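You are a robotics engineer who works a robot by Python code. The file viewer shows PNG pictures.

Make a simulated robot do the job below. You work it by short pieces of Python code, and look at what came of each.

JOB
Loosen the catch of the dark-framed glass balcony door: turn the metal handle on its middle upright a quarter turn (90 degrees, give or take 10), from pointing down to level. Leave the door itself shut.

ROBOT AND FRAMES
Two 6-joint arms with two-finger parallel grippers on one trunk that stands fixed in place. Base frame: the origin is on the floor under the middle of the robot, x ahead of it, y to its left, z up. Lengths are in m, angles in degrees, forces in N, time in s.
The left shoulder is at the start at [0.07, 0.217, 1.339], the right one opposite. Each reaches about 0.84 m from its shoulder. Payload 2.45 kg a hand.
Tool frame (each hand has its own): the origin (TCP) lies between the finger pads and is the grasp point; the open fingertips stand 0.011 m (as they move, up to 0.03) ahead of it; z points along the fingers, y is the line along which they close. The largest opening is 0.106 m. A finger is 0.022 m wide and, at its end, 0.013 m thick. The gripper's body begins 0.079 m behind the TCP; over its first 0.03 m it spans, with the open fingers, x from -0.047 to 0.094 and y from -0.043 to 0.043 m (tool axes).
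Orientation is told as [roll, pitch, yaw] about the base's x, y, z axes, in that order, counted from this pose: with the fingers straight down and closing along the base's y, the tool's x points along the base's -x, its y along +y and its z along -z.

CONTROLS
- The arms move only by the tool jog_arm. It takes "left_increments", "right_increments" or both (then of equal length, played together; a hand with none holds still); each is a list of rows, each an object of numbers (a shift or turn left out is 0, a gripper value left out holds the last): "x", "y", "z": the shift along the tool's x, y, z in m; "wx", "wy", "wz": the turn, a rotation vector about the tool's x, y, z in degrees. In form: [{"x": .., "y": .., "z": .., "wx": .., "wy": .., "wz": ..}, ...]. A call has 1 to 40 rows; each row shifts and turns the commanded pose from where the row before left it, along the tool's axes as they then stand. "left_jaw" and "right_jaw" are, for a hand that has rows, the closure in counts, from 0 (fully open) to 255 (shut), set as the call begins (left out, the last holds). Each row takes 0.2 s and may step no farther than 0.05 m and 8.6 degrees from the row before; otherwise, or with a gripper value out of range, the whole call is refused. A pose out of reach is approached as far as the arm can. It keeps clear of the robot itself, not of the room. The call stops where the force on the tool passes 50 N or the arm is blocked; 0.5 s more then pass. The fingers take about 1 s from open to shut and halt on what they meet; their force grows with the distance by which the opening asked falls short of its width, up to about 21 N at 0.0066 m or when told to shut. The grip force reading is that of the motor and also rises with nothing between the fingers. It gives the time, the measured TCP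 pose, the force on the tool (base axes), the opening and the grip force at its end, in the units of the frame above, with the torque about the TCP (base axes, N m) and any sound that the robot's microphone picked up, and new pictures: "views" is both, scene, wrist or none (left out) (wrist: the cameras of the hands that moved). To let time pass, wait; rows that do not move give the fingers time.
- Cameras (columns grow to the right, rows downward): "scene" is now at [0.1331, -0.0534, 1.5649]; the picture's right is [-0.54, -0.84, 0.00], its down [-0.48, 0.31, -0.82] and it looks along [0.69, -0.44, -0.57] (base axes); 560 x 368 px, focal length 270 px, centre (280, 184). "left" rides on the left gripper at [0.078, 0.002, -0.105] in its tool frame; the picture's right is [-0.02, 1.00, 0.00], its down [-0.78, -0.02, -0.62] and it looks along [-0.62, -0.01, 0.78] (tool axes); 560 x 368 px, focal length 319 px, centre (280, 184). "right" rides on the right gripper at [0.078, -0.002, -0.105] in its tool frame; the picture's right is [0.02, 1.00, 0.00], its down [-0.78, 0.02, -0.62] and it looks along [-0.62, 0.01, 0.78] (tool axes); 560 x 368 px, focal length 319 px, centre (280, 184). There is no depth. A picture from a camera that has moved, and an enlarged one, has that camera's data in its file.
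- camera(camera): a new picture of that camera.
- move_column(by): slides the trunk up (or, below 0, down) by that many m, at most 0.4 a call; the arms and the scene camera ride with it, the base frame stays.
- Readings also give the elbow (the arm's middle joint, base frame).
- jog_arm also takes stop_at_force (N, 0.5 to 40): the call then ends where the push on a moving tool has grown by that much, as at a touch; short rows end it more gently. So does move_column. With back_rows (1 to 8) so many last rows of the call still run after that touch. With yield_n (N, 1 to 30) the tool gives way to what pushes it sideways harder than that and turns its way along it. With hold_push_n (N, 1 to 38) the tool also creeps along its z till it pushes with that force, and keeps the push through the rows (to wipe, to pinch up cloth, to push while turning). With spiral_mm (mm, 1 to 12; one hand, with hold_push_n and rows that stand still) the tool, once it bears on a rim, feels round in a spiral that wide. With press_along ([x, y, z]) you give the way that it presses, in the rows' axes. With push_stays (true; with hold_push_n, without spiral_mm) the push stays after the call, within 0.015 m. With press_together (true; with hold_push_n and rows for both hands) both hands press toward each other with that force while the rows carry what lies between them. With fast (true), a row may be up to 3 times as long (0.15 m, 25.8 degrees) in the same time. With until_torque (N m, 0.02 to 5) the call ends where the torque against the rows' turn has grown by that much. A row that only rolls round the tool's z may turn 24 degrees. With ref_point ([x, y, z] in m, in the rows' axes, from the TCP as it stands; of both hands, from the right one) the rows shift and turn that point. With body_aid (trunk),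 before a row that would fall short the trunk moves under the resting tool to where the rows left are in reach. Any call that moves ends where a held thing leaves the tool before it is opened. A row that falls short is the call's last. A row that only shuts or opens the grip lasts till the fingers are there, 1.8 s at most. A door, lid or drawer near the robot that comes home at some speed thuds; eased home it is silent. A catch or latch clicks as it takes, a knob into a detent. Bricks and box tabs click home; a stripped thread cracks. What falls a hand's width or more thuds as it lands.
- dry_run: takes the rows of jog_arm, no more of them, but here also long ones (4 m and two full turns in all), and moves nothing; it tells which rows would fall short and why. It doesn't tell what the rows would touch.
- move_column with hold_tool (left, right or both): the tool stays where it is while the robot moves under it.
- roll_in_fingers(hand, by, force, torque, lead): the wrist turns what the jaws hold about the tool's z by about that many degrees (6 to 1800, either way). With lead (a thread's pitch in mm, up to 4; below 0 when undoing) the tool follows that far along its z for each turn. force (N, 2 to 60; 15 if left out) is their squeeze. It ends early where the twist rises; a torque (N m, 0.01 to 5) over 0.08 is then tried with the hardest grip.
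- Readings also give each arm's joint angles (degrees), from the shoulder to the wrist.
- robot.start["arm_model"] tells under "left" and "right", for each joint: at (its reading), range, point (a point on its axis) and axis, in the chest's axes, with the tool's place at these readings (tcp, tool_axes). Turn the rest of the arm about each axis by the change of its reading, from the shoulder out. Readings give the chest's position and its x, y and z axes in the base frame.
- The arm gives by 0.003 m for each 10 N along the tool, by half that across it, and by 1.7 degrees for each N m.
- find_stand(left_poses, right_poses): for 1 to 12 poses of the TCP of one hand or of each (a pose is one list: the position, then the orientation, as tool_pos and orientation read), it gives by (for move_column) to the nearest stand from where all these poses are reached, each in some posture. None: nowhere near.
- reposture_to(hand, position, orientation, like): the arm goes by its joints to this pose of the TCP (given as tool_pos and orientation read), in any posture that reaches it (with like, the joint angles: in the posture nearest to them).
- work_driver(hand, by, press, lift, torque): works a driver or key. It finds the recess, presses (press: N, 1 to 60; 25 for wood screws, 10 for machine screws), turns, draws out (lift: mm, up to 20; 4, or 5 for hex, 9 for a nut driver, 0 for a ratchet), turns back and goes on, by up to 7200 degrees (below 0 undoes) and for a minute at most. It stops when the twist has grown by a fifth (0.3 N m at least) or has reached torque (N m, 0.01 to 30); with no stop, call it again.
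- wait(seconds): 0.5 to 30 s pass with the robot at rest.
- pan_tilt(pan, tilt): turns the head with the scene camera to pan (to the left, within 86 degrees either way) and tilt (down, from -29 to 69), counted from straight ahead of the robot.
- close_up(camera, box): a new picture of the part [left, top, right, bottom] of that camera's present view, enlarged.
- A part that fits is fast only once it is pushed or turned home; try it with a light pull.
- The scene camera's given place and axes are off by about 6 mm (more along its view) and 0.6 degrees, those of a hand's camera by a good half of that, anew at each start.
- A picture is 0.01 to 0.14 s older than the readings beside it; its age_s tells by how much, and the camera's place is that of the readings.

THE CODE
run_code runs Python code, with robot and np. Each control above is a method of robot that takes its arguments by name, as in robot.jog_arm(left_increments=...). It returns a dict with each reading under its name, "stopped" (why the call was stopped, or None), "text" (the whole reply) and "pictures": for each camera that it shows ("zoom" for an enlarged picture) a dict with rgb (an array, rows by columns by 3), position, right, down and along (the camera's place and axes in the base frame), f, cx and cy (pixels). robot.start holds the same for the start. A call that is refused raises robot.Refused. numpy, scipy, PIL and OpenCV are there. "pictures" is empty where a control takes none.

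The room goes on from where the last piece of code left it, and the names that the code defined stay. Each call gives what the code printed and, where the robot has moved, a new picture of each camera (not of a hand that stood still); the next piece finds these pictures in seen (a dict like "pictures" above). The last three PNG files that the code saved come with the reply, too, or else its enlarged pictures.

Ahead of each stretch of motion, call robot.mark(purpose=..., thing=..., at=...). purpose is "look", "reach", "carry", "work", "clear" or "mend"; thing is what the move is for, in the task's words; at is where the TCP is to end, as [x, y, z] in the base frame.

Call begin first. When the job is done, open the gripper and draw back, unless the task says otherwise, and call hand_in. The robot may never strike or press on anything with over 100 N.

Request:
begin()

```text
The code runs in /workdir/runs/start0.
time: 0.0
left_tool_pos: [0.6315, -0.014, 1.2396]
left_orientation: [0.1, 0.1, -0.1]
left_force: [-0.3, 0.6, 0.6]
left_ft_torque: [-0.01, -0.04, -0.01]
left_finger_gap: 0.1057
left_grip_force: 0.1
left_joint angles: [84.8, -22.8, 0.0, 30.8, -2.2, -116.0, 21.7]
left_elbow: [0.3461, 0.1061, 1.3452]
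right_tool_pos: [0.41, -0.4455, 1.2008]
right_orientation: [0.1, 0.0, 0.0]
right_force: [-0.3, -0.1, -0.4]
right_ft_torque: [-0.03, -0.02, 0.02]
right_finger_gap: 0.1061
right_grip_force: 0.0
right_joint angles: [12.9, 90.7, 0.0, 107.9, 94.6, -101.9, 18.3]
right_elbow: [0.0994, -0.5116, 1.3515]
trunk travel left (down, up): [-0.812, 0.128]
chest position: [0.0035, -0.0025, 1.3382]
chest axes: [[1.0, 0.0002, -0.0032], [-0.0002, 1.0, 0.002], [0.0032, -0.002, 1.0]]
head pan, tilt: [-32.8, 34.9]
at 0 s; pictures: scene, right, left
```

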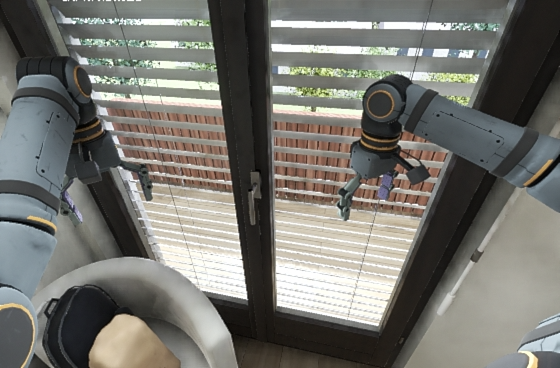

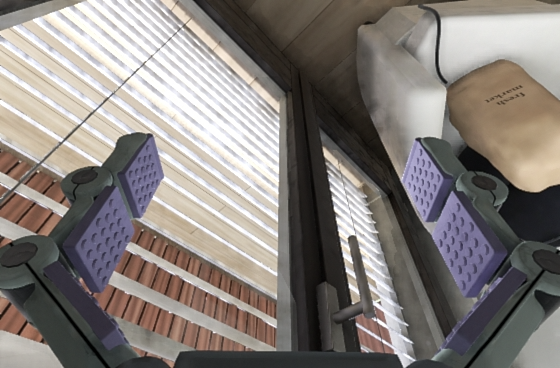

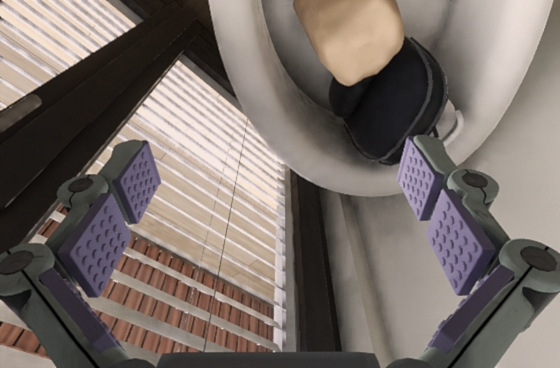

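```python
from PIL import Image
for k,p in robot.start['pictures'].items():
    print(k,{a:b for a,b in p.items() if a!='rgb'})
print(robot.start['arm_model'])
z1=robot.close_up(camera='scene',box=[215,160,305,240])
z2=robot.close_up(camera='right',box=[280,220,440,368])
z3=robot.close_up(camera='left',box=[0,60,140,170])
for z in (z1,z2,z3):
    print(z['text']);p=z['pictures']['zoom'];print(p['rgb'].shape,{a:b for a,b in p.items() if a!='rgb'})
```

```text
scene {'position': array([ 0.1331, -0.0534,  1.5649]), 'right': array([-5.417e-01, -8.406e-01,  1.000e-04]), 'down': array([-0.483 ,  0.3112, -0.8185]), 'along': array([ 0.688 , -0.4434, -0.5745]), 'f': 270.2, 'cx': 280.0, 'cy': 184.0, 'age_s': 0.053}
right {'position': array([ 0.3325, -0.4492,  1.3055]), 'right': array([-2.190e-02,  9.998e-01,  8.000e-04]), 'down': array([0.7842, 0.0167, 0.6204]), 'along': array([ 0.6202,  0.0142, -0.7843]), 'f': 318.6, 'cx': 280.0, 'cy': 184.0, 'age_s': 0.049}
left {'position': array([ 0.5545, -0.0112,  1.3446]), 'right': array([0.0228, 0.9998, 0.001 ]), 'down': array([ 0.7848, -0.0185,  0.6194]), 'along': array([ 0.6193, -0.0134, -0.7851]), 'f': 318.6, 'cx': 280.0, 'cy': 184.0, 'age_s': 0.043}
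{'left': {'at': [84.8, -22.77, 0.0, 30.85, -2.22, -115.98, 21.74], 'range': [[-66.0, 170.0], [-23.0, 147.0], [0.0, 0.0], [2.0, 144.0], [-164.0, 164.0], [-115.0, 55.0], [-172.0, 172.0]], 'point': [[0.0657, 0.1503, 0.0004], [0.0657, 0.2193, 0.0002], [0.1477, 0.1848, -0.0069], [0.3417, 0.1042, 0.0059], [0.4394, 0.0641, 0.025], [0.6221, -0.0086, 0.1219], [0.6223, -0.0087, 0.0669]], 'axis': [[0.0, -1.0, 0.002], [0.0875, 0.002, 0.9962], [0.0, 0.0, 0.0], [-0.3855, -0.922, 0.0357], [-0.8335, 0.3314, -0.4422], [-0.3699, -0.9291, 0.001], [-0.0038, 0.0025, 1.0]], 'slides': [False, False, False, False, False, False, False], 'tcp': [0.6229, -0.0091, -0.0951], 'tool_axes': [[-1.0, -0.0005, -0.0038], [-0.0005, 1.0, -0.0025], [0.0038, -0.0025, -1.0]]}, 'right': {'at': [12.87, 90.71, 0.0, 107.86, 94.58, -101.94, 18.25], 'range': [[-66.0, 170.0], [-23.0, 147.0], [0.0, 0.0], [2.0, 144.0], [-164.0, 164.0], [-115.0, 55.0], [-172.0, 172.0]], 'point': [[0.0657, -0.145, 0.0009], [0.0657, -0.214, 0.0011], [0.0655, -0.3033, 0.0023], [0.0937, -0.5116, 0.0119], [0.1982, -0.508, 0.0361], [0.4017, -0.4407, 0.0823], [0.402, -0.4409, 0.0273]], 'axis': [[0.0, -1.0, 0.002], [-0.9742, -0.0004, -0.2258], [0.0, 0.0, 0.0], [-0.2258, 0.0143, 0.9741], [0.9281, 0.3071, 0.2107], [0.3132, -0.9497, 0.0045], [0.005, -0.003, -1.0]], 'slides': [False, False, False, False, False, False, False], 'tcp': [0.4028, -0.4414, -0.1347], 'tool_axes': [[-1.0, 0.0, -0.005], [0.0, 1.0, -0.003], [0.005, -0.003, -1.0]]}}
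4.60 times; it has an f, cx and cy of its own
(368, 560, 3) {'position': array([ 0.1331, -0.0534,  1.5649]), 'right': array([-5.417e-01, -8.406e-01,  1.000e-04]), 'down': array([-0.483 ,  0.3112, -0.8185]), 'along': array([ 0.688 , -0.4434, -0.5745]), 'f': 1242.7, 'cx': 372.0, 'cy': 110.4, 'age_s': 0.053}
2.49 times; it has an f, cx and cy of its own
(368, 560, 3) {'position': array([ 0.3325, -0.4492,  1.3055]), 'right': array([-2.190e-02,  9.998e-01,  8.000e-04]), 'down': array([0.7842, 0.0167, 0.6204]), 'along': array([ 0.6202,  0.0142, -0.7843]), 'f': 792.2, 'cx': 81.1, 'cy': -89.5, 'age_s': 0.049}
3.35 times; it has an f, cx and cy of its own
(368, 560, 3) {'position': array([ 0.5545, -0.0112,  1.3446]), 'right': array([0.0228, 0.9998, 0.001 ]), 'down': array([ 0.7848, -0.0185,  0.6194]), 'along': array([ 0.6193, -0.0134, -0.7851]), 'f': 1065.8, 'cx': 936.7, 'cy': 414.8, 'age_s': 0.043}
at 0 s; pictures: 002_zoom.png, 003_zoom.png, 004_zoom.png
```

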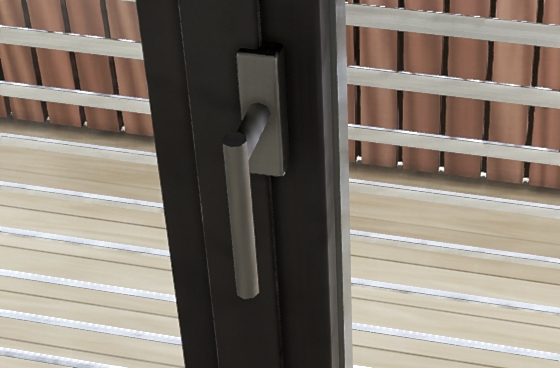

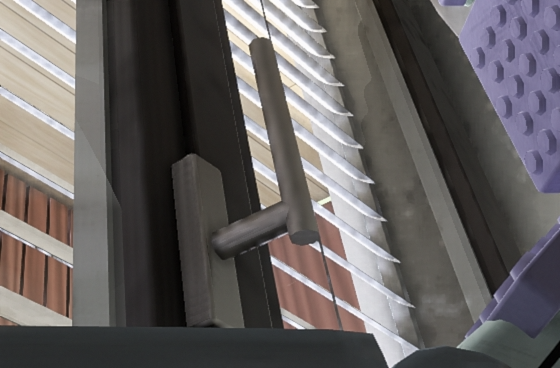

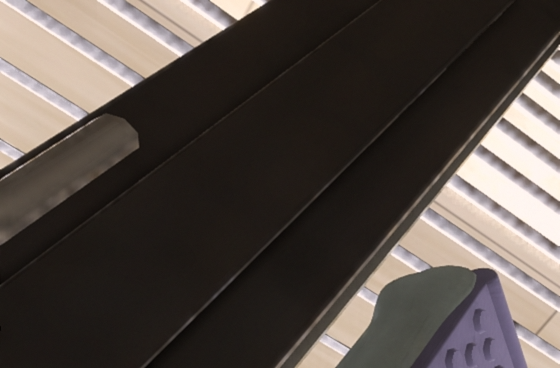

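```python
def ray(p,u,v):
    d=p['along']+p['right']*(u-p['cx'])/p['f']+p['down']*(v-p['cy'])/p['f']
    return np.array(p['position']),d/np.linalg.norm(d)
def tri(*rs):
    A=np.zeros((3,3));b=np.zeros(3)
    for o,d in rs:
        M=np.eye(3)-np.outer(d,d);A+=M;b+=M@o
    x=np.linalg.solve(A,b)
    return x,[np.linalg.norm(np.cross(x-o,d)).round(4) for o,d in rs]
def proj(p,x):
    d=np.array(x)-p['position'];return np.array([p['cx']+p['f']*(d@p['right'])/(d@p['along']),p['cy']+p['f']*(d@p['down'])/(d@p['along'])])
S,R,L=[z['pictures']['zoom'] for z in (z1,z2,z3)]
print('top',tri(ray(S,234,139),ray(R,304,237)))
print('bot',tri(ray(S,248,293),ray(R,260,43),ray(L,122,131)))
print('bot SR',tri(ray(S,248,293),ray(R,260,43)))
print('bot RL',tri(ray(L,122,131),ray(R,260,43)))
print('stem base',tri(ray(S,258,114),ray(R,221,243)))
a=robot.close_up(camera='scene',box=[232,166,278,230])
b=robot.close_up(camera='right',box=[305,275,385,355])
c=robot.close_up(camera='scene',box=[180,250,420,368])
```

```text
top (array([ 0.71842591, -0.32571344,  1.09065005]), [np.float64(0.0025), np.float64(0.0025)])
bot (array([ 0.71448909, -0.325367  ,  0.95945114]), [np.float64(0.0025), np.float64(0.0016), np.float64(0.0011)])
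bot SR (array([ 0.7144354 , -0.32566054,  0.96011502]), [np.float64(0.002), np.float64(0.002)])
bot RL (array([ 0.71406621, -0.3252276 ,  0.9579688 ]), [np.float64(0.0002), np.float64(0.0002)])
stem base (array([ 0.75478383, -0.36187337,  1.07453379]), [np.float64(0.0027), np.float64(0.0027)])
at 0 s; pictures: 005_zoom.png, 006_zoom.png, 007_zoom.png
```

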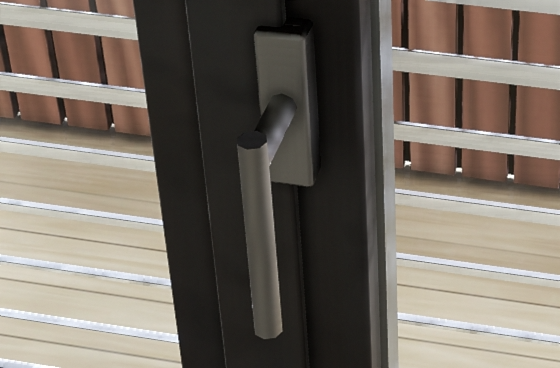

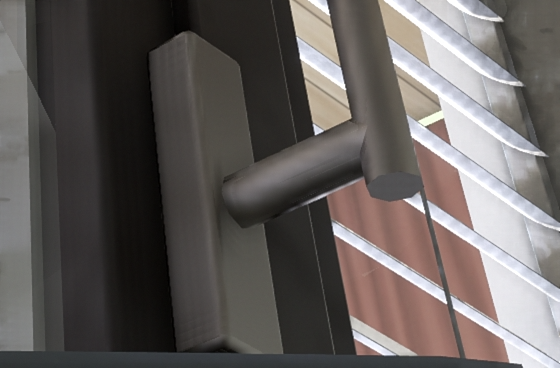

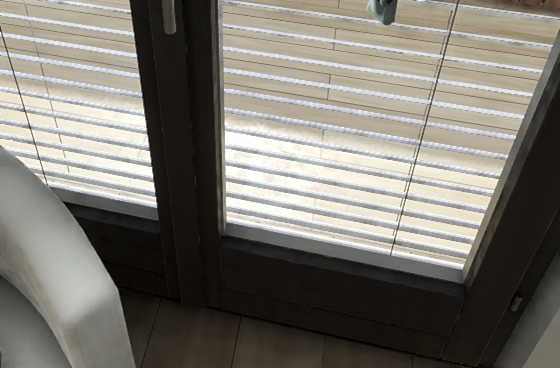

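```python
A,B,C=[z['pictures']['zoom'] for z in (a,b,c)]
def onz(p,u,v,z):
    o,d=ray(p,u,v);return o+d*(z-o[2])/d[2]
def hdir(p,a,b):
    n=np.cross(ray(p,*a)[1],ray(p,*b)[1]);d=np.cross(n,[0,0,1]);d/=np.linalg.norm(d)
    return np.degrees(np.arctan2(d[1],d[0]))%180
print(hdir(C,(122,289),(440,359)),onz(C,122,289,0),onz(C,440,359,0))
print(hdir(C,(228,223),(463,271)))
print(hdir(C,(50,187),(463,271)))
print(hdir(C,(226,236),(463,284)))
print('top',tri(ray(A,252,140),ray(B,394,186)))
print('stem base',tri(ray(A,283,108),ray(B,238,202)))
print('plate bot right',tri(ray(A,314,185),ray(B,189,32)))
print('plate top right',tri(ray(A,305,35),ray(B,222,337)))
for k in ('scene','right','left'):
    Image.fromarray(robot.start['pictures'][k]['rgb']).resize((1680,1104),Image.LANCZOS).save(k+'_big.png')
```

```text
45.48430116757273 [ 0.91642607 -0.23896844  0.        ] [ 3.96238289e-01 -7.68025329e-01  2.22044605e-16]
45.00847893498702
45.06183770438312
45.32057049704379
top (array([ 0.71765448, -0.32571143,  1.09097337]), [np.float64(0.0022), np.float64(0.0022)])
stem base (array([ 0.75401702, -0.36251907,  1.07578194]), [np.float64(0.0018), np.float64(0.0018)])
plate bot right (array([ 0.74205632, -0.37304522,  1.02525594]), [np.float64(0.0025), np.float64(0.0025)])
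plate top right (array([ 0.74725574, -0.3744894 ,  1.1204571 ]), [np.float64(0.0034), np.float64(0.0034)])
at 0 s; pictures: scene_big.png, right_big.png, left_big.png
```

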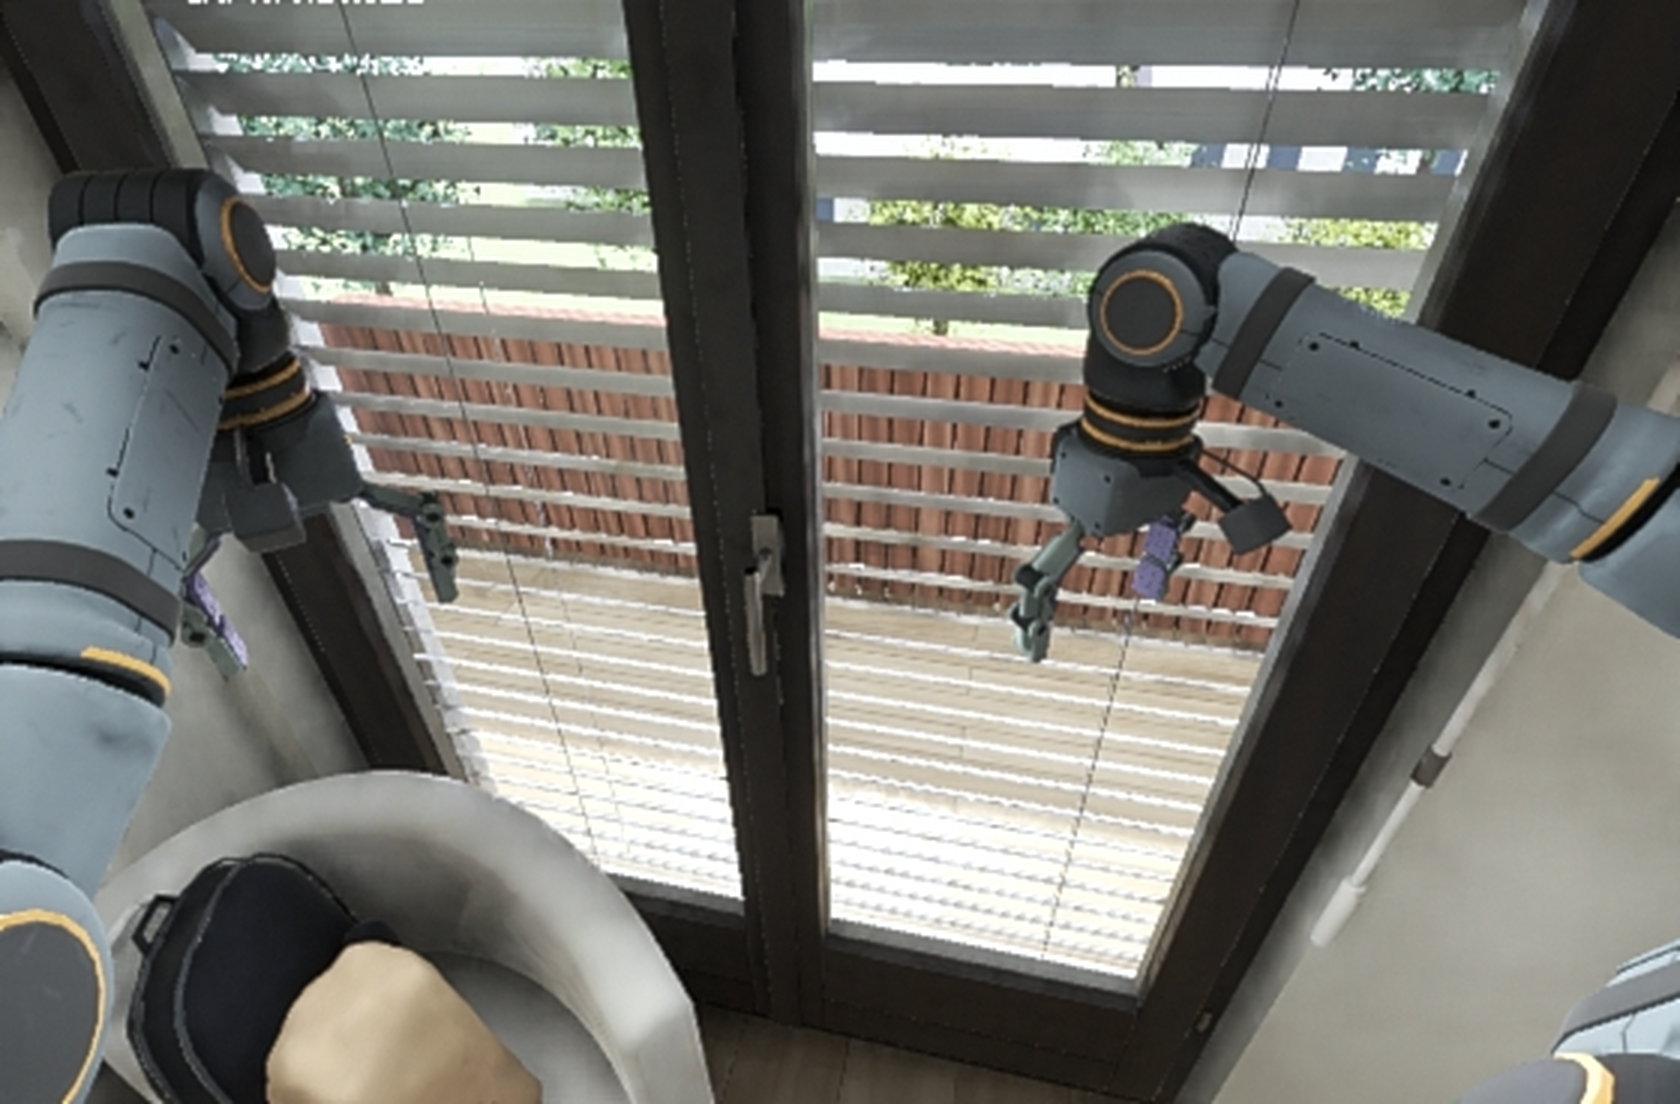

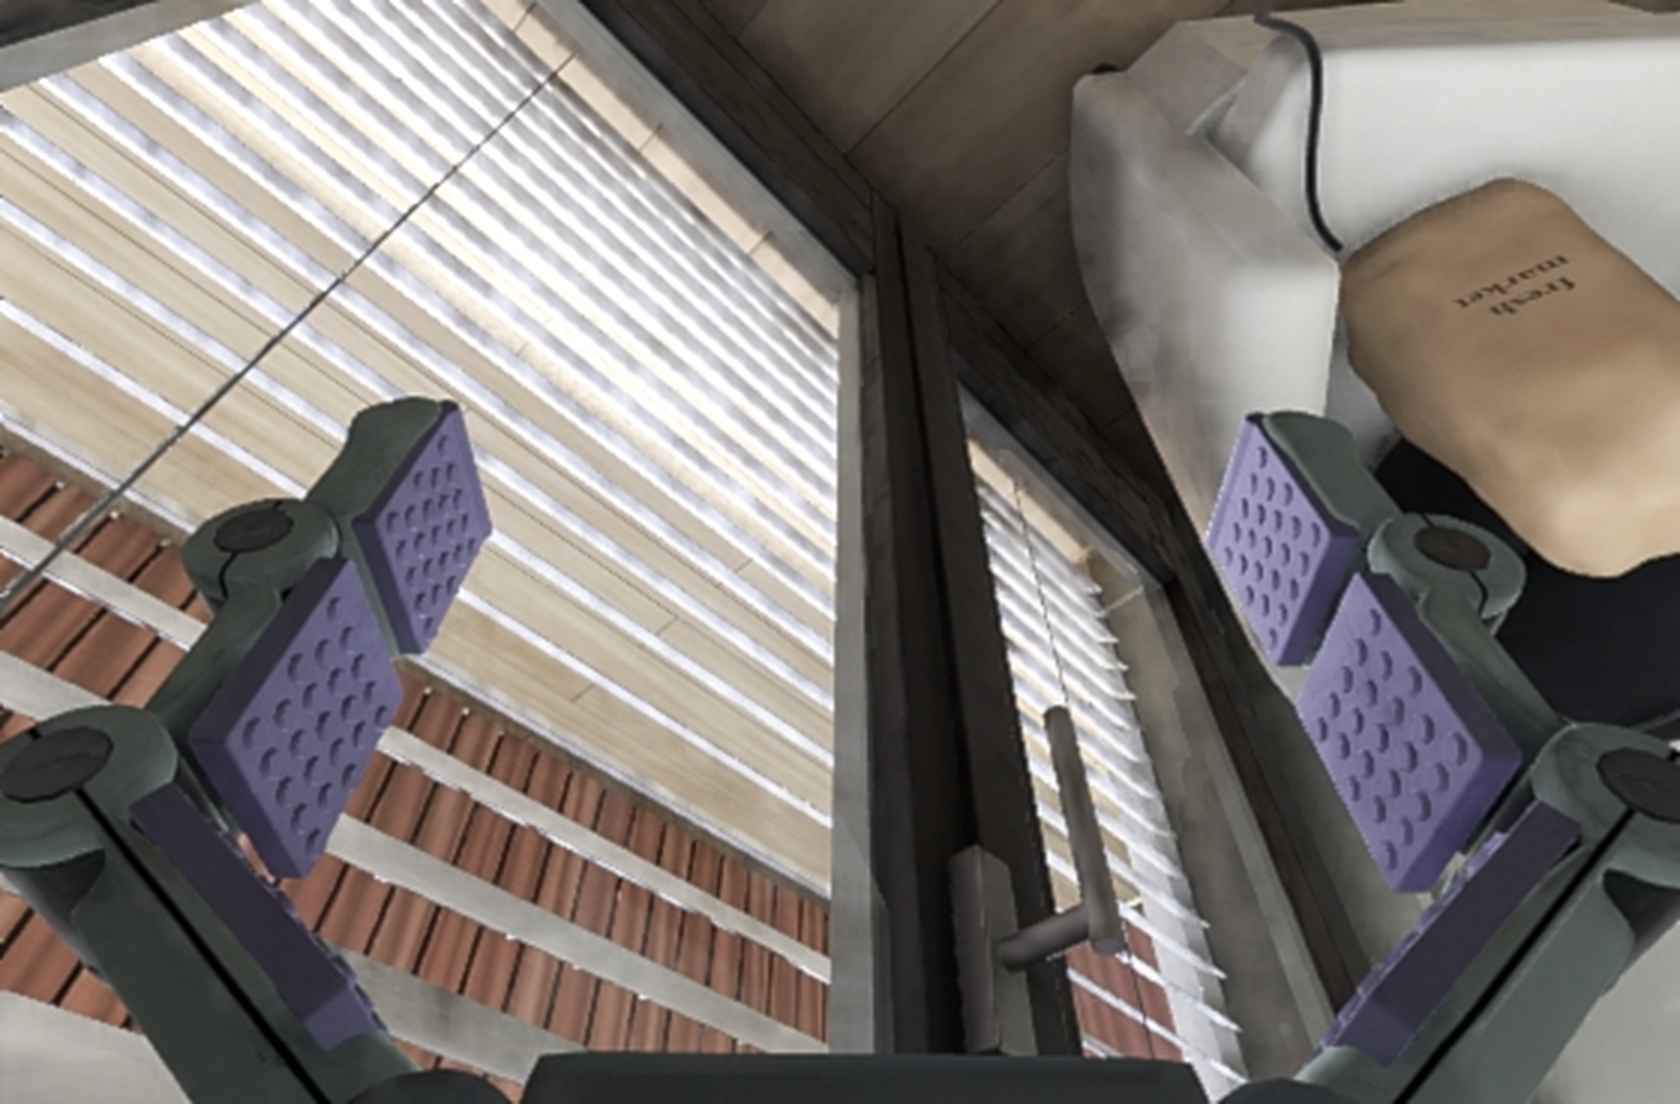

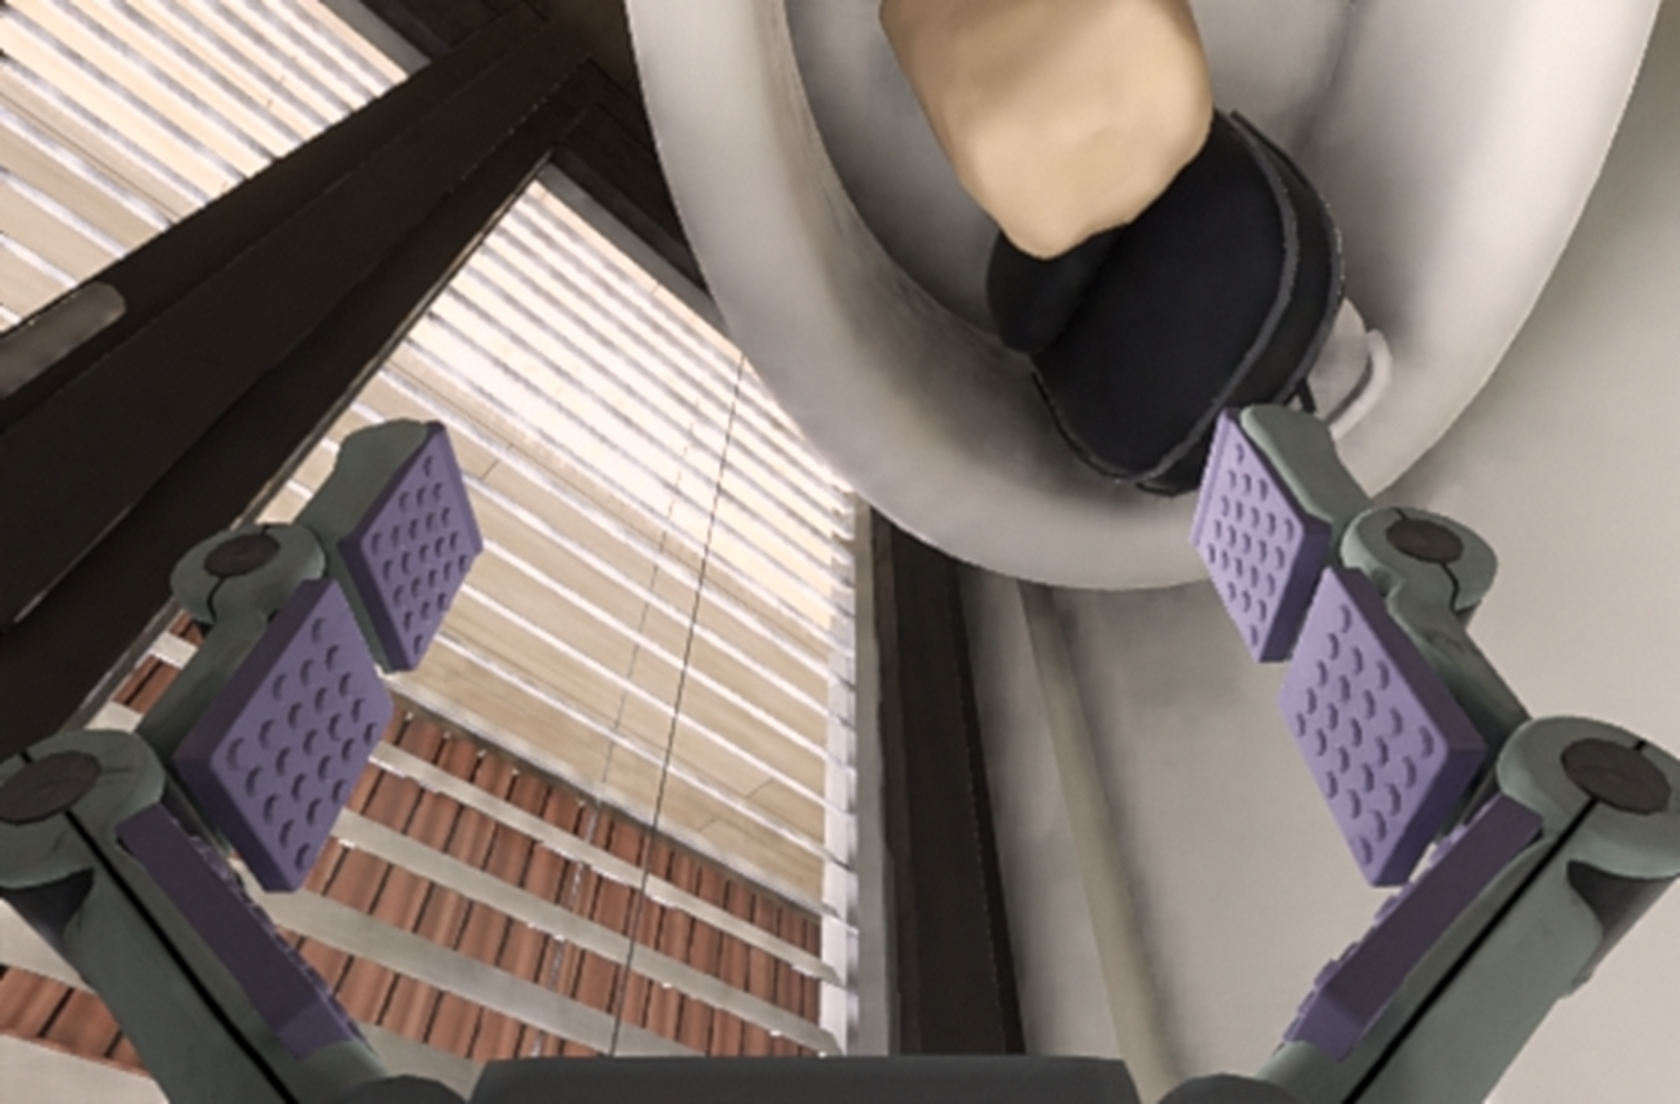

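```python
from scipy.spatial.transform import Rotation as Ro, Slerp
R0=np.diag([-1.,1,-1])
def ori2R(o): return Ro.from_euler('xyz',o,degrees=True).as_matrix()@R0
def R2ori(M): return Ro.from_matrix(M@R0.T).as_euler('xyz',degrees=True)
def rows_from(poses):
    rows=[]
    for (p0,M0),(p1,M1) in zip(poses[:-1],poses[1:]):
        d=M0.T@(p1-p0);w=Ro.from_matrix(M0.T@M1).as_rotvec(degrees=True)
        rows.append(dict(x=float(d[0]),y=float(d[1]),z=float(d[2]),wx=float(w[0]),wy=float(w[1]),wz=float(w[2])))
    return rows
def line(p0,M0,p1,M1,N,ease=False):
    s=Slerp([0,1],Ro.from_matrix([M0,M1]));t=np.linspace(0,1,N+1)
    if ease:t=0.5*t+0.5*(3*t**2-2*t**3)
    return [(p0+(p1-p0)*u,s(min(u,1)).as_matrix()) for u in t]
ang=np.radians(-44.8)
n=np.array([np.cos(ang),np.sin(ang),0]);up=np.array([0,0,1.]);rt=np.cross(n,up)
piv=np.array([0.7165,-0.3255,1.075])
Mg=np.column_stack([-up,np.cross(n,-up),n])
r=0.075
pg=piv-up*r-n*0.008
ppre=pg-n*0.08
p0=np.array(robot.start['right_tool_pos']);M0=ori2R(robot.start['right_orientation'])
print(Ro.from_matrix(M0.T@Mg).magnitude()*180/np.pi)
def arc(p,M,piv,deg,N):
    out=[]
    for t in np.linspace(0,deg,N+1):
        Q=Ro.from_rotvec(n*np.radians(t)).as_matrix();out.append((piv+Q@(p-piv),Q@M))
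    return out
for sgn in(-90,90):
    P=line(p0,M0,ppre,Mg,16)+line(ppre,Mg,pg,Mg,2)[1:]+arc(pg,Mg,piv,sgn,12)[1:]
    P+=line(*P[-1],P[-1][0]-n*0.1,P[-1][1],2)[1:]
    d=robot.dry_run(right_increments=rows_from(P));print(d['text'])
```

```text
98.38535029642013
right hand would fall short: row 13, 14, 15, 16 (row 13: the arm would meet the robot's body; short by 0.007 m and 2.0 degrees; the last pose is in reach with the trunk moved by 0.1 m; with body_aid the robot looks for a place from which the rows are in reach)
right hand would fall short: row 13, 14, 15, 16, 31, 32 (row 13: the arm would meet the robot's body; short by 0.007 m and 2.0 degrees; the last pose is in reach with the trunk moved by -0.5 m; with body_aid the robot looks for a place from which the rows are in reach)
at 0 s; pictures: scene
```

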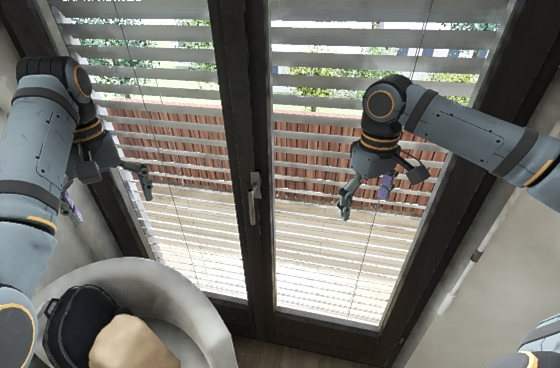

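```python
from scipy.optimize import least_squares
AM=robot.start['arm_model']
cp=np.array(robot.start['chest position']);ca=np.array(robot.start['chest axes']).T
def fk(h,q,dz=0):
    m=AM[h];T=np.eye(4);pts=[]
    for i in range(7):
        ax=np.array(m['axis'][i]);pt=np.array(m['point'][i])
        pts.append((T@np.r_[pt,1])[:3])
        Q=Ro.from_rotvec(ax*np.radians(q[i]-m['at'][i])).as_matrix()
        Ti=np.eye(4);Ti[:3,:3]=Q;Ti[:3,3]=pt-Q@pt;T=T@Ti
    p=(T@np.r_[m['tcp'],1])[:3];M=T[:3,:3]@np.array(m['tool_axes']).T
    o=cp+[0,0,dz]
    return o+ca@p,ca@M,[o+ca@x for x in pts]
idx=[0,1,3,4,5,6]
def ik(h,p,M,q0,dz=0):
    def f(x):
        q=np.zeros(7);q[idx]=x;a,b,_=fk(h,q,dz)
        return np.r_[(a-p)*5,Ro.from_matrix(b@M.T).as_rotvec()]
    s=least_squares(f,np.array(q0)[idx]);q=np.zeros(7);q[idx]=s.x;return q,s.cost
def trace(h,P,q,dz=0):
    for i,(p,M) in enumerate(P):
        q,c_=ik(h,p,M,q,dz);pts=fk(h,q,dz)[2]
        print(i,q.round(0),round(c_,5),'el',pts[3].round(3),'wr',pts[5].round(3))
np.set_printoptions(suppress=True,linewidth=150)
P=line(p0,M0,ppre,Mg,16)+line(ppre,Mg,pg,Mg,2)[1:]+arc(pg,Mg,piv,-90,12)[1:]
P+=line(*P[-1],P[-1][0]-n*0.1,P[-1][1],2)[1:]
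trace('right',P,robot.start['right_joint angles'])
print(robot.find_stand(right_poses=[list(map(float,np.r_[P[i][0],R2ori(P[i][1])])) for i in (16,18,22,26,30,32)])['text'])
```

```text
0 [  6. 101.   0. 107. 102. -93.  16.] 0.0 el [ 0.093 -0.509  1.397] wr [ 0.41  -0.446  1.418]
1 [  7.  97.   0. 111.  95. -90.  23.] 0.0 el [ 0.095 -0.512  1.376] wr [ 0.405 -0.426  1.404]
2 [  5.  96.   0. 115.  89. -84.  29.] 0.0 el [ 0.096 -0.512  1.375] wr [ 0.401 -0.405  1.388]
3 [ -1. 103.   0. 118.  87. -73.  37.] 0.0 el [ 0.1   -0.507  1.404] wr [ 0.398 -0.384  1.37 ]
4 [ -8. 112.   0. 121.  83. -61.  48.] 0.0 el [ 0.114 -0.493  1.444] wr [ 0.395 -0.362  1.35 ]
5 [-16. 122.   0. 123.  76. -50.  63.] 0.0 el [ 0.141 -0.468  1.483] wr [ 0.394 -0.34   1.328]
6 [-23. 134.   0. 124.  65. -41.  84.] 0.0 el [ 0.177 -0.432  1.516] wr [ 0.394 -0.318  1.305]
7 [-30. 145.   0. 125.  51. -38. 109.] 0.0 el [ 0.219 -0.386  1.535] wr [ 0.396 -0.295  1.279]
8 [-38. 157.   0. 124.  41. -40. 132.] 0.0 el [ 0.26  -0.333  1.538] wr [ 0.4   -0.273  1.252]
9 [-44. 167.   0. 121.  36. -44. 148.] 0.0 el [ 0.293 -0.282  1.526] wr [ 0.405 -0.251  1.223]
10 [-51. 176.   0. 118.  37. -49. 159.] 0.0 el [ 0.318 -0.238  1.503] wr [ 0.412 -0.229  1.193]
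11 [-57. 182.   0. 113.  41. -54. 165.] 0.0 el [ 0.335 -0.204  1.475] wr [ 0.421 -0.208  1.162]
12 [-64. 187.   0. 106.  46. -59. 167.] 0.0 el [ 0.347 -0.179  1.443] wr [ 0.433 -0.187  1.131]
13 [-70. 190.   0.  99.  51. -64. 168.] 0.0 el [ 0.355 -0.163  1.409] wr [ 0.446 -0.167  1.098]
14 [-77. 192.   0.  89.  55. -69. 167.] 0.0 el [ 0.36  -0.154  1.373] wr [ 0.462 -0.147  1.066]
15 [-85. 193.   0.  78.  58. -75. 164.] 0.0 el [ 0.361 -0.15   1.333] wr [ 0.48  -0.128  1.033]
16 [-94. 193.   0.  64.  60. -79. 161.] 0.0 el [ 0.356 -0.149  1.288] wr [ 0.5   -0.111  1.   ]
17 [-97. 189.   0.  56.  56. -75. 157.] 0.0 el [ 0.358 -0.171  1.273] wr [ 0.528 -0.139  1.   ]
18 [-101.  185.    0.   45.   55.  -70.  152.] 0.0 el [ 0.354 -0.19   1.252] wr [ 0.557 -0.167  1.   ]
19 [-100.  185.    0.   49.   54.  -71.  147.] 0.0 el [ 0.357 -0.193  1.26 ] wr [ 0.55  -0.174  1.001]
20 [-98. 184.   0.  53.  52. -71. 142.] 0.0 el [ 0.359 -0.196  1.269] wr [ 0.543 -0.181  1.003]
21 [-96. 183.   0.  56.  51. -72. 136.] 0.0 el [ 0.362 -0.199  1.278] wr [ 0.537 -0.187  1.006]
22 [-94. 183.   0.  60.  50. -73. 130.] 0.0 el [ 0.364 -0.202  1.287] wr [ 0.53  -0.194  1.01 ]
23 [-92. 182.   0.  63.  50. -74. 124.] 0.0 el [ 0.365 -0.206  1.297] wr [ 0.525 -0.199  1.015]
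24 [-90. 181.   0.  67.  49. -74. 118.] 0.0 el [ 0.367 -0.209  1.307] wr [ 0.519 -0.205  1.022]
25 [-88. 181.   0.  70.  48. -75. 112.] 0.0 el [ 0.368 -0.212  1.318] wr [ 0.515 -0.209  1.029]
26 [-86. 180.   0.  73.  47. -75. 105.] 0.0 el [ 0.368 -0.214  1.328] wr [ 0.511 -0.213  1.037]
27 [-84. 180.   0.  75.  47. -76.  98.] 0.0 el [ 0.368 -0.216  1.338] wr [ 0.508 -0.216  1.046]
28 [-82. 180.   0.  78.  46. -76.  91.] 0.0 el [ 0.368 -0.218  1.349] wr [ 0.506 -0.218  1.056]
29 [-80. 180.   0.  80.  46. -76.  83.] 0.0 el [ 0.368 -0.219  1.359] wr [ 0.504 -0.22   1.065]
30 [-79. 179.   0.  82.  46. -76.  76.] 0.0 el [ 0.367 -0.22   1.368] wr [ 0.504 -0.22   1.075]
31 [-76. 186.   0.  90.  51. -80.  80.] 0.0 el [ 0.364 -0.188  1.381] wr [ 0.468 -0.185  1.075]
32 [-74. 194.   0.  97.  58. -83.  85.] 0.0 el [ 0.356 -0.147  1.389] wr [ 0.433 -0.15   1.075]
solution.py:74: UserWarning: Gimbal lock detected. Setting third angle to zero since it is not possible to uniquely determine all angles.
by: -0.5
at 0 s; pictures: scene
```

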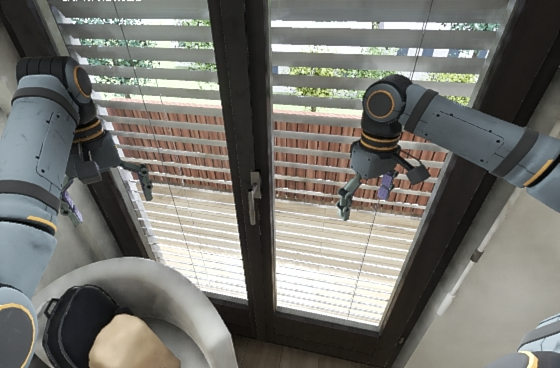

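```python
import warnings;warnings.filterwarnings('ignore')
rng=np.random.default_rng(0)
def allik(h,p,M,dz=0,slack=15):
    rg=np.array(AM[h]['range']);out=[]
    for k in range(25):
        q,c_=ik(h,p,M,rng.uniform(rg[:,0],rg[:,1]),dz);q=(q+180)%360-180
        if c_<1e-6 and np.all(q>=rg[:,0]-slack) and np.all(q<=rg[:,1]+slack) and not any(np.abs(q-o).max()<1 for o in out):out.append(q)
    return out
for dz in (0,-0.15,-0.3):
    for i in (16,18,30):
        for q in allik('right',*P[i],dz):print(dz,i,q.round(0),fk('right',q,dz)[2][3].round(3))
```

```text
0 16 [  18.  -13.    0.   64. -109.  -51.  100.] [ 0.187 -0.149  1.072]
0 16 [ 18. -13.   0.  64.  71.  51. -80.] [ 0.187 -0.149  1.072]
0 18 [  32.   -5.    0.   45. -106.  -50.  107.] [ 0.25  -0.19   1.102]
0 18 [ 32.  -5.   0.  45.  74.  50. -73.] [ 0.25  -0.189  1.102]
0 30 [ 16.   1.   0.  82.  98.  45. 169.] [ 0.181 -0.219  1.061]
0 30 [ 16.   1.   0.  82. -82. -45. -11.] [ 0.181 -0.219  1.061]
-0.15 16 [ 18. -19.   0.  90. -92. -48.  66.] [ 0.184 -0.121  0.93 ]
-0.15 16 [  18.  -19.    0.   90.   88.   48. -114.] [ 0.184 -0.121  0.93 ]
-0.15 18 [ 29.  -7.   0.  76. -83. -48.  70.] [ 0.238 -0.18   0.945]
-0.15 18 [  29.   -7.    0.   76.   97.   48. -110.] [ 0.238 -0.18   0.945]
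-0.15 30 [ 24.   1.   0.  99. -61. -53. -42.] [ 0.216 -0.22   0.928]
-0.15 30 [ 24.   1.   0.  99. 119.  53. 138.] [ 0.216 -0.22   0.928]
-0.3 16 [  30.  -23.    0.  100.  101.   54. -142.] [ 0.233 -0.101  0.817]
-0.3 16 [ 30. -23.   0. 100. -79. -54.  38.] [ 0.233 -0.101  0.817]
-0.3 18 [ 40.  -8.   0.  87. -67. -56.  44.] [ 0.281 -0.174  0.831]
-0.3 18 [  40.   -8.    0.   87.  113.   56. -136.] [ 0.281 -0.174  0.831]
-0.3 30 [ 41.   1.   0. 102. 130.  65. 118.] [ 0.288 -0.221  0.834]
-0.3 30 [ 41.   1.   0. 102. -50. -65. -62.] [ 0.288 -0.221  0.834]
at 0 s; pictures: none, as the robot has not moved
```

```python
def Rz(d):return Ro.from_euler('z',d,degrees=True).as_matrix()
Mpre=Rz(12)@Mg
ppre=pg-n*0.06
P1=line(p0,M0,ppre,Mpre,18,ease=True)
P=P1+line(ppre,Mpre,pg,Mg,4)[1:]+arc(pg,Mg,piv,-90,12)[1:]
P+=line(*P[-1],P[-1][0]-n*0.1,P[-1][1],2)[1:]
print(robot.dry_run(right_increments=rows_from(P))['text'])
trace('right',P[22::-1],[32,-5,0,45,-106,-50,107])
```

```text
right hand would fall short: row 2, 4, 36 (row 2: the arm can't take that pose from this posture; short by 0.013 m and 4.0 degrees; the last pose is in reach with the trunk moved by 0.1 m; with body_aid the robot looks for a place from which the rows are in reach)
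0 [  32.   -5.    0.   45. -106.  -50.  107.] 0.0 el [ 0.25  -0.19   1.102] wr [ 0.557 -0.167  1.   ]
1 [  26.   -6.    0.   53. -105.  -46.  104.] 0.0 el [ 0.227 -0.186  1.086] wr [ 0.538 -0.165  1.   ]
2 [  22.   -6.    0.   60. -105.  -43.  102.] 0.0 el [ 0.206 -0.183  1.075] wr [ 0.52  -0.163  1.   ]
3 [  18.   -7.    0.   66. -105.  -39.  100.] 0.0 el [ 0.186 -0.18   1.066] wr [ 0.503 -0.161  1.   ]
4 [  14.   -8.    0.   71. -105.  -36.   99.] 0.0 el [ 0.168 -0.178  1.059] wr [ 0.486 -0.16   1.   ]
5 [ 11.  -7.   0.  77. -94. -34.  87.] 0.0 el [ 0.155 -0.18   1.054] wr [ 0.476 -0.168  1.017]
6 [  8.  -6.   0.  85. -79. -33.  72.] 0.0 el [ 0.141 -0.185  1.05 ] wr [ 0.465 -0.179  1.039]
7 [  6.  -5.   0.  92. -63. -35.  56.] 0.0 el [ 0.129 -0.193  1.047] wr [ 0.452 -0.191  1.064]
8 [  4.  -2.   0. 100. -47. -41.  41.] 0.0 el [ 0.12  -0.205  1.044] wr [ 0.44  -0.206  1.092]
9 [  3.   1.   0. 107. -34. -49.  31.] 0.0 el [ 0.114 -0.224  1.043] wr [ 0.428 -0.222  1.123]
10 [  3.   7.   0. 112. -23. -59.  25.] 0.0 el [ 0.113 -0.252  1.045] wr [ 0.418 -0.241  1.156]
11 [  3.  14.   0. 117. -13. -69.  23.] 0.0 el [ 0.116 -0.29   1.053] wr [ 0.409 -0.26   1.188]
12 [  5.  24.   0. 121.  -1. -79.  24.] 0.0 el [ 0.121 -0.336  1.07 ] wr [ 0.402 -0.28   1.221]
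13 [  6.  35.   0. 123.  12. -87.  27.] 0.0 el [ 0.125 -0.387  1.099] wr [ 0.397 -0.301  1.253]
14 [  8.  47.   0. 124.  27. -91.  31.] 0.0 el [ 0.126 -0.434  1.141] wr [ 0.394 -0.322  1.283]
15 [  9.  59.   0. 123.  42. -92.  34.] 0.0 el [ 0.122 -0.471  1.19 ] wr [ 0.394 -0.342  1.31 ]
16 [  9.  70.   0. 121.  56. -90.  35.] 0.0 el [ 0.115 -0.495  1.24 ] wr [ 0.394 -0.362  1.335]
17 [  9.  79.   0. 119.  69. -88.  34.] 0.0 el [ 0.107 -0.509  1.288] wr [ 0.396 -0.38   1.356]
18 [  6.  90.   0. 116.  82. -84.  31.] 0.0 el [ 0.099 -0.514  1.342] wr [ 0.399 -0.397  1.375]
19 [  9.  90.   0. 113.  86. -90.  26.] 0.0 el [ 0.099 -0.514  1.343] wr [ 0.402 -0.413  1.39 ]
20 [ 12.  87.   0. 111.  88. -97.  23.] 0.0 el [ 0.102 -0.514  1.33 ] wr [ 0.405 -0.426  1.402]
21 [  17.   82.    0.  109.   86. -106.   20.] 0.0 el [ 0.11  -0.511  1.308] wr [ 0.408 -0.437  1.411]
22 [  20.   79.    0.  107.   86. -113.   18.] 0.0 el [ 0.117 -0.509  1.296] wr [ 0.41  -0.446  1.418]
at 0 s; pictures: scene
```

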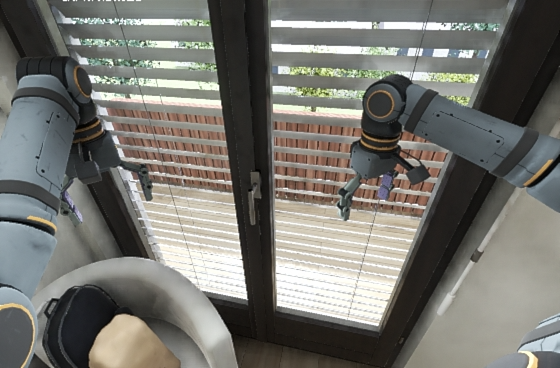

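```python
qs=np.array(robot.start['right_joint angles'],float)
qe,_=ik('right',ppre,Mpre,[14,-8,0,71,-105,-36,99])
N=20
def res(x):
    Q=np.zeros((N+1,7));Q[0]=qs;Q[-1]=qe;Q[1:-1][:,idx]=x.reshape(N-1,6)
    F=[fk('right',q) for q in Q]
    out=[np.radians(np.diff(Q,axis=0)*[1,1,0,1,.6,.6,.4]).ravel()*0.25]
    out.append(np.diff([f[0] for f in F],axis=0).ravel()*2)
    out.append(np.array([Ro.from_matrix(a[1].T@b[1]).as_rotvec() for a,b in zip(F[:-1],F[1:])]).ravel()*0.3)
    return np.concatenate(out)
x0=np.linspace(qs,qe,N+1)[1:-1][:,idx].ravel()
s=least_squares(res,x0,max_nfev=15)
Q=np.zeros((N+1,7));Q[0]=qs;Q[-1]=qe;Q[1:-1][:,idx]=s.x.reshape(N-1,6)
from scipy.interpolate import CubicSpline
cs=CubicSpline(np.linspace(0,1,N+1),Q)
t=np.linspace(0,1,21);t=0.4*t+0.6*(3*t**2-2*t**3)
f0=fk('right',qs);dp=p0-f0[0];dR=Ro.from_matrix(M0@f0[1].T).as_rotvec()
P1=[]
for u in t:
    p,M,pts=fk('right',cs(u));p=p+dp*(1-u);M=Ro.from_matrix(Ro.from_rotvec(dR*(1-u)).as_matrix()@M).as_matrix();P1.append((p,M))
    print(cs(u).round(0),p.round(3),'door',(0.801-n@p).round(3),M[:,2].round(2))
P=P1+line(ppre,Mpre,pg,Mg,4)[1:]+arc(pg,Mg,piv,-90,12)[1:]
P+=line(*P[-1],P[-1][0]-n*0.1+rt*0.03,P[-1][1],3)[1:]
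print(robot.dry_run(right_increments=rows_from(P))['text'])
```

```text
[  13.   91.    0.  108.   95. -102.   18.] [ 0.41  -0.446  1.201] door 0.196 [ 0.  0. -1.]
[  13.   88.    0.  109.   91. -101.   20.] [ 0.419 -0.443  1.194] door 0.192 [ 0.04 -0.01 -1.  ]
[  14.   85.    0.  110.   86. -101.   22.] [ 0.43  -0.439  1.186] door 0.186 [ 0.09 -0.03 -1.  ]
[  14.   80.    0.  111.   80. -100.   24.] [ 0.444 -0.434  1.175] door 0.18 [ 0.15 -0.05 -0.99]
[ 15.  75.   0. 113.  73. -99.  26.] [ 0.46  -0.429  1.164] door 0.172 [ 0.22 -0.07 -0.97]
[ 15.  70.   0. 114.  65. -98.  27.] [ 0.478 -0.422  1.151] door 0.164 [ 0.29 -0.1  -0.95]
[ 14.  63.   0. 115.  55. -97.  28.] [ 0.497 -0.415  1.137] door 0.155 [ 0.37 -0.14 -0.92]
[ 13.  56.   0. 116.  44. -95.  29.] [ 0.517 -0.408  1.124] door 0.147 [ 0.45 -0.17 -0.88]
[ 12.  48.   0. 116.  33. -91.  29.] [ 0.536 -0.4    1.11 ] door 0.139 [ 0.53 -0.21 -0.82]
[ 10.  40.   0. 116.  21. -87.  28.] [ 0.555 -0.391  1.096] door 0.131 [ 0.6  -0.26 -0.76]
[  9.  31.   0. 115.   8. -81.  27.] [ 0.573 -0.383  1.083] door 0.125 [ 0.67 -0.3  -0.68]
[  8.  23.   0. 112.  -4. -73.  28.] [ 0.589 -0.373  1.07 ] door 0.12 [ 0.72 -0.36 -0.6 ]
[  7.  15.   0. 109. -16. -64.  30.] [ 0.605 -0.362  1.058] door 0.117 [ 0.76 -0.41 -0.51]
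[  7.   8.   0. 104. -28. -56.  34.] [ 0.618 -0.351  1.047] door 0.115 [ 0.78 -0.46 -0.42]
[  8.   2.   0.  98. -41. -48.  42.] [ 0.63  -0.338  1.037] door 0.116 [ 0.8  -0.51 -0.33]
[  8.  -1.   0.  93. -54. -42.  52.] [ 0.64  -0.326  1.028] door 0.118 [ 0.81 -0.54 -0.25]
[  9.  -4.   0.  87. -67. -38.  63.] [ 0.648 -0.313  1.02 ] door 0.12 [ 0.81 -0.55 -0.18]
[ 11.  -5.   0.  82. -80. -36.  75.] [ 0.655 -0.302  1.013] door 0.123 [ 0.82 -0.56 -0.12]
[ 12.  -6.   0.  78. -90. -35.  85.] [ 0.661 -0.292  1.008] door 0.126 [ 0.83 -0.55 -0.07]
[ 13.  -7.   0.  74. -99. -35.  93.] [ 0.665 -0.284  1.003] door 0.129 [ 0.84 -0.55 -0.03]
[  14.   -8.    0.   71. -105.  -36.   99.] [ 0.668 -0.278  1.   ] door 0.131 [ 0.84 -0.54  0.  ]
right hand would fall short: row 39 (row 39: the arm would meet the robot's body; short by 0.004 m and 0.0 degrees; the last pose is in reach with the trunk moved by 0.05 m; with body_aid the robot looks for a place from which the rows are in reach)
at 0 s; pictures: scene
```

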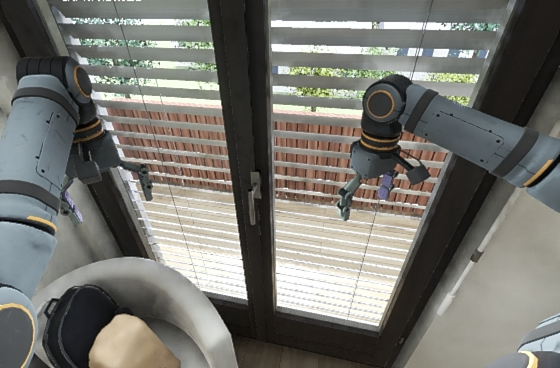

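```python
P1b=[(p-n*(0.012*np.sin(np.pi*u**2)+0.005*u),M) for (p,M),u in zip(P1,t)]
rows=rows_from(P1b)
d=robot.dry_run(right_increments=rows);print(d['text'])
if 'fall short' not in d['text'] or 'no row' in d['text']:
    robot.mark(purpose='reach',thing='metal handle of the balcony door',at=[float(v) for v in pg])
    o=robot.jog_arm(right_increments=rows,right_jaw=110)
    print(o['text'])
```

```text
every row is in reach
time: 5.4
left_tool_pos: [0.6318, -0.0138, 1.2399]
left_orientation: [0.1, 0.2, -0.1]
left_force: [-0.2, 0.5, 0.1]
left_ft_torque: [0.03, -0.02, -0.01]
left_finger_gap: 0.1057
left_grip_force: 0.1
left_joint angles: [85.3, -22.9, 0.0, 30.1, -2.1, -115.7, 21.9]
left_elbow: [0.3436, 0.0985, 1.3464]
right_tool_pos: [0.6621, -0.2738, 0.9994]
right_orientation: [-12.8, -90.0, -19.9]
right_force: [-0.2, -0.4, 0.5]
right_ft_torque: [0.01, -0.02, -0.01]
right_finger_gap: 0.0602
right_grip_force: 0.0
right_joint angles: [11.2, -8.3, 0.0, 74.0, -104.9, -35.3, 98.2]
right_elbow: [0.1545, -0.1744, 1.0549]
right joints allow a turn about the tool's z of: [70.0, -270.0]
trunk travel left (down, up): [-0.812, 0.128]
chest position: [0.0046, -0.0014, 1.3384]
chest axes: [[1.0, 0.0, -0.0036], [0.0, 1.0, 0.0006], [0.0036, -0.0006, 1.0]]
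head pan, tilt: [-32.8, 34.9]
at 5 s; pictures: scene, right
```

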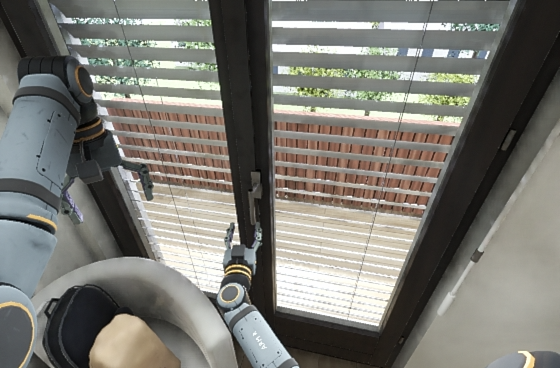

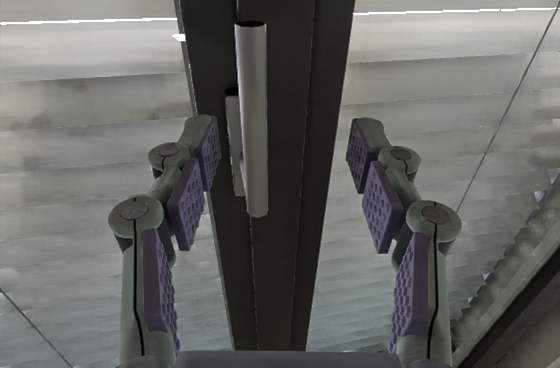

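```python
W=seen['right']
print(proj(W,[0.7177,-0.3257,1.091]),proj(W,[0.7144,-0.3254,0.959]))
print('bot',tri(ray(W,250,24),ray(R,260,43)),tri(ray(W,250,24),ray(R,260,43),ray(S,248,293),ray(L,122,131)))
print('top',tri(ray(W,258,212),ray(B,394,186)),tri(ray(W,258,212),ray(B,394,186),ray(A,252,140)))
pc=np.array(o['right_tool_pos']);Mc=ori2R(o['right_orientation']);print(Mc.round(3))
# pad corners in tool frame
for uv,y in [((216,117),-.03),((220,160),-.03),((208,191),-.03),((201,146),-.03),((352,120),.03),((347,160),.03),((358,193),.03),((365,150),.03)]:
    oo,dd=ray(W,*uv);oo=Mc.T@(oo-pc);dd=Mc.T@dd;print(uv,(oo+dd*(y-oo[1])/dd[1]).round(4))
e=robot.close_up(camera='right',box=[180,0,400,230])
f=robot.close_up(camera='scene',box=[200,160,300,270])
```

```text
[261.92610776 211.67672903] [255.53990528  24.8164038 ]
bot (array([ 0.71193742, -0.32624259,  0.9588759 ]), [np.float64(0.0008), np.float64(0.0008)]) (array([ 0.71412378, -0.32607385,  0.95918472]), [np.float64(0.0021), np.float64(0.0013), np.float64(0.0029), np.float64(0.0013)])
top (array([ 0.71450216, -0.32642119,  1.08992807]), [np.float64(0.0007), np.float64(0.0007)]) (array([ 0.71636858, -0.32649367,  1.0914026 ]), [np.float64(0.0017), np.float64(0.0021), np.float64(0.0027)])
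[[-0.     0.54   0.842]
 [ 0.     0.842 -0.54 ]
 [-1.     0.    -0.   ]]
(216, 117) [ 0.0138 -0.03    0.0223]
(220, 160) [-0.0075 -0.03    0.0206]
(208, 191) [-0.0027 -0.03   -0.0082]
(201, 146) [ 0.018  -0.03   -0.0085]
(352, 120) [0.0124 0.03   0.025 ]
(347, 160) [-0.0064  0.03    0.021 ]
(358, 193) [-0.0051  0.03   -0.0048]
(365, 150) [ 0.0134  0.03   -0.0017]
at 5 s; pictures: 020_zoom.png, 021_zoom.png
```

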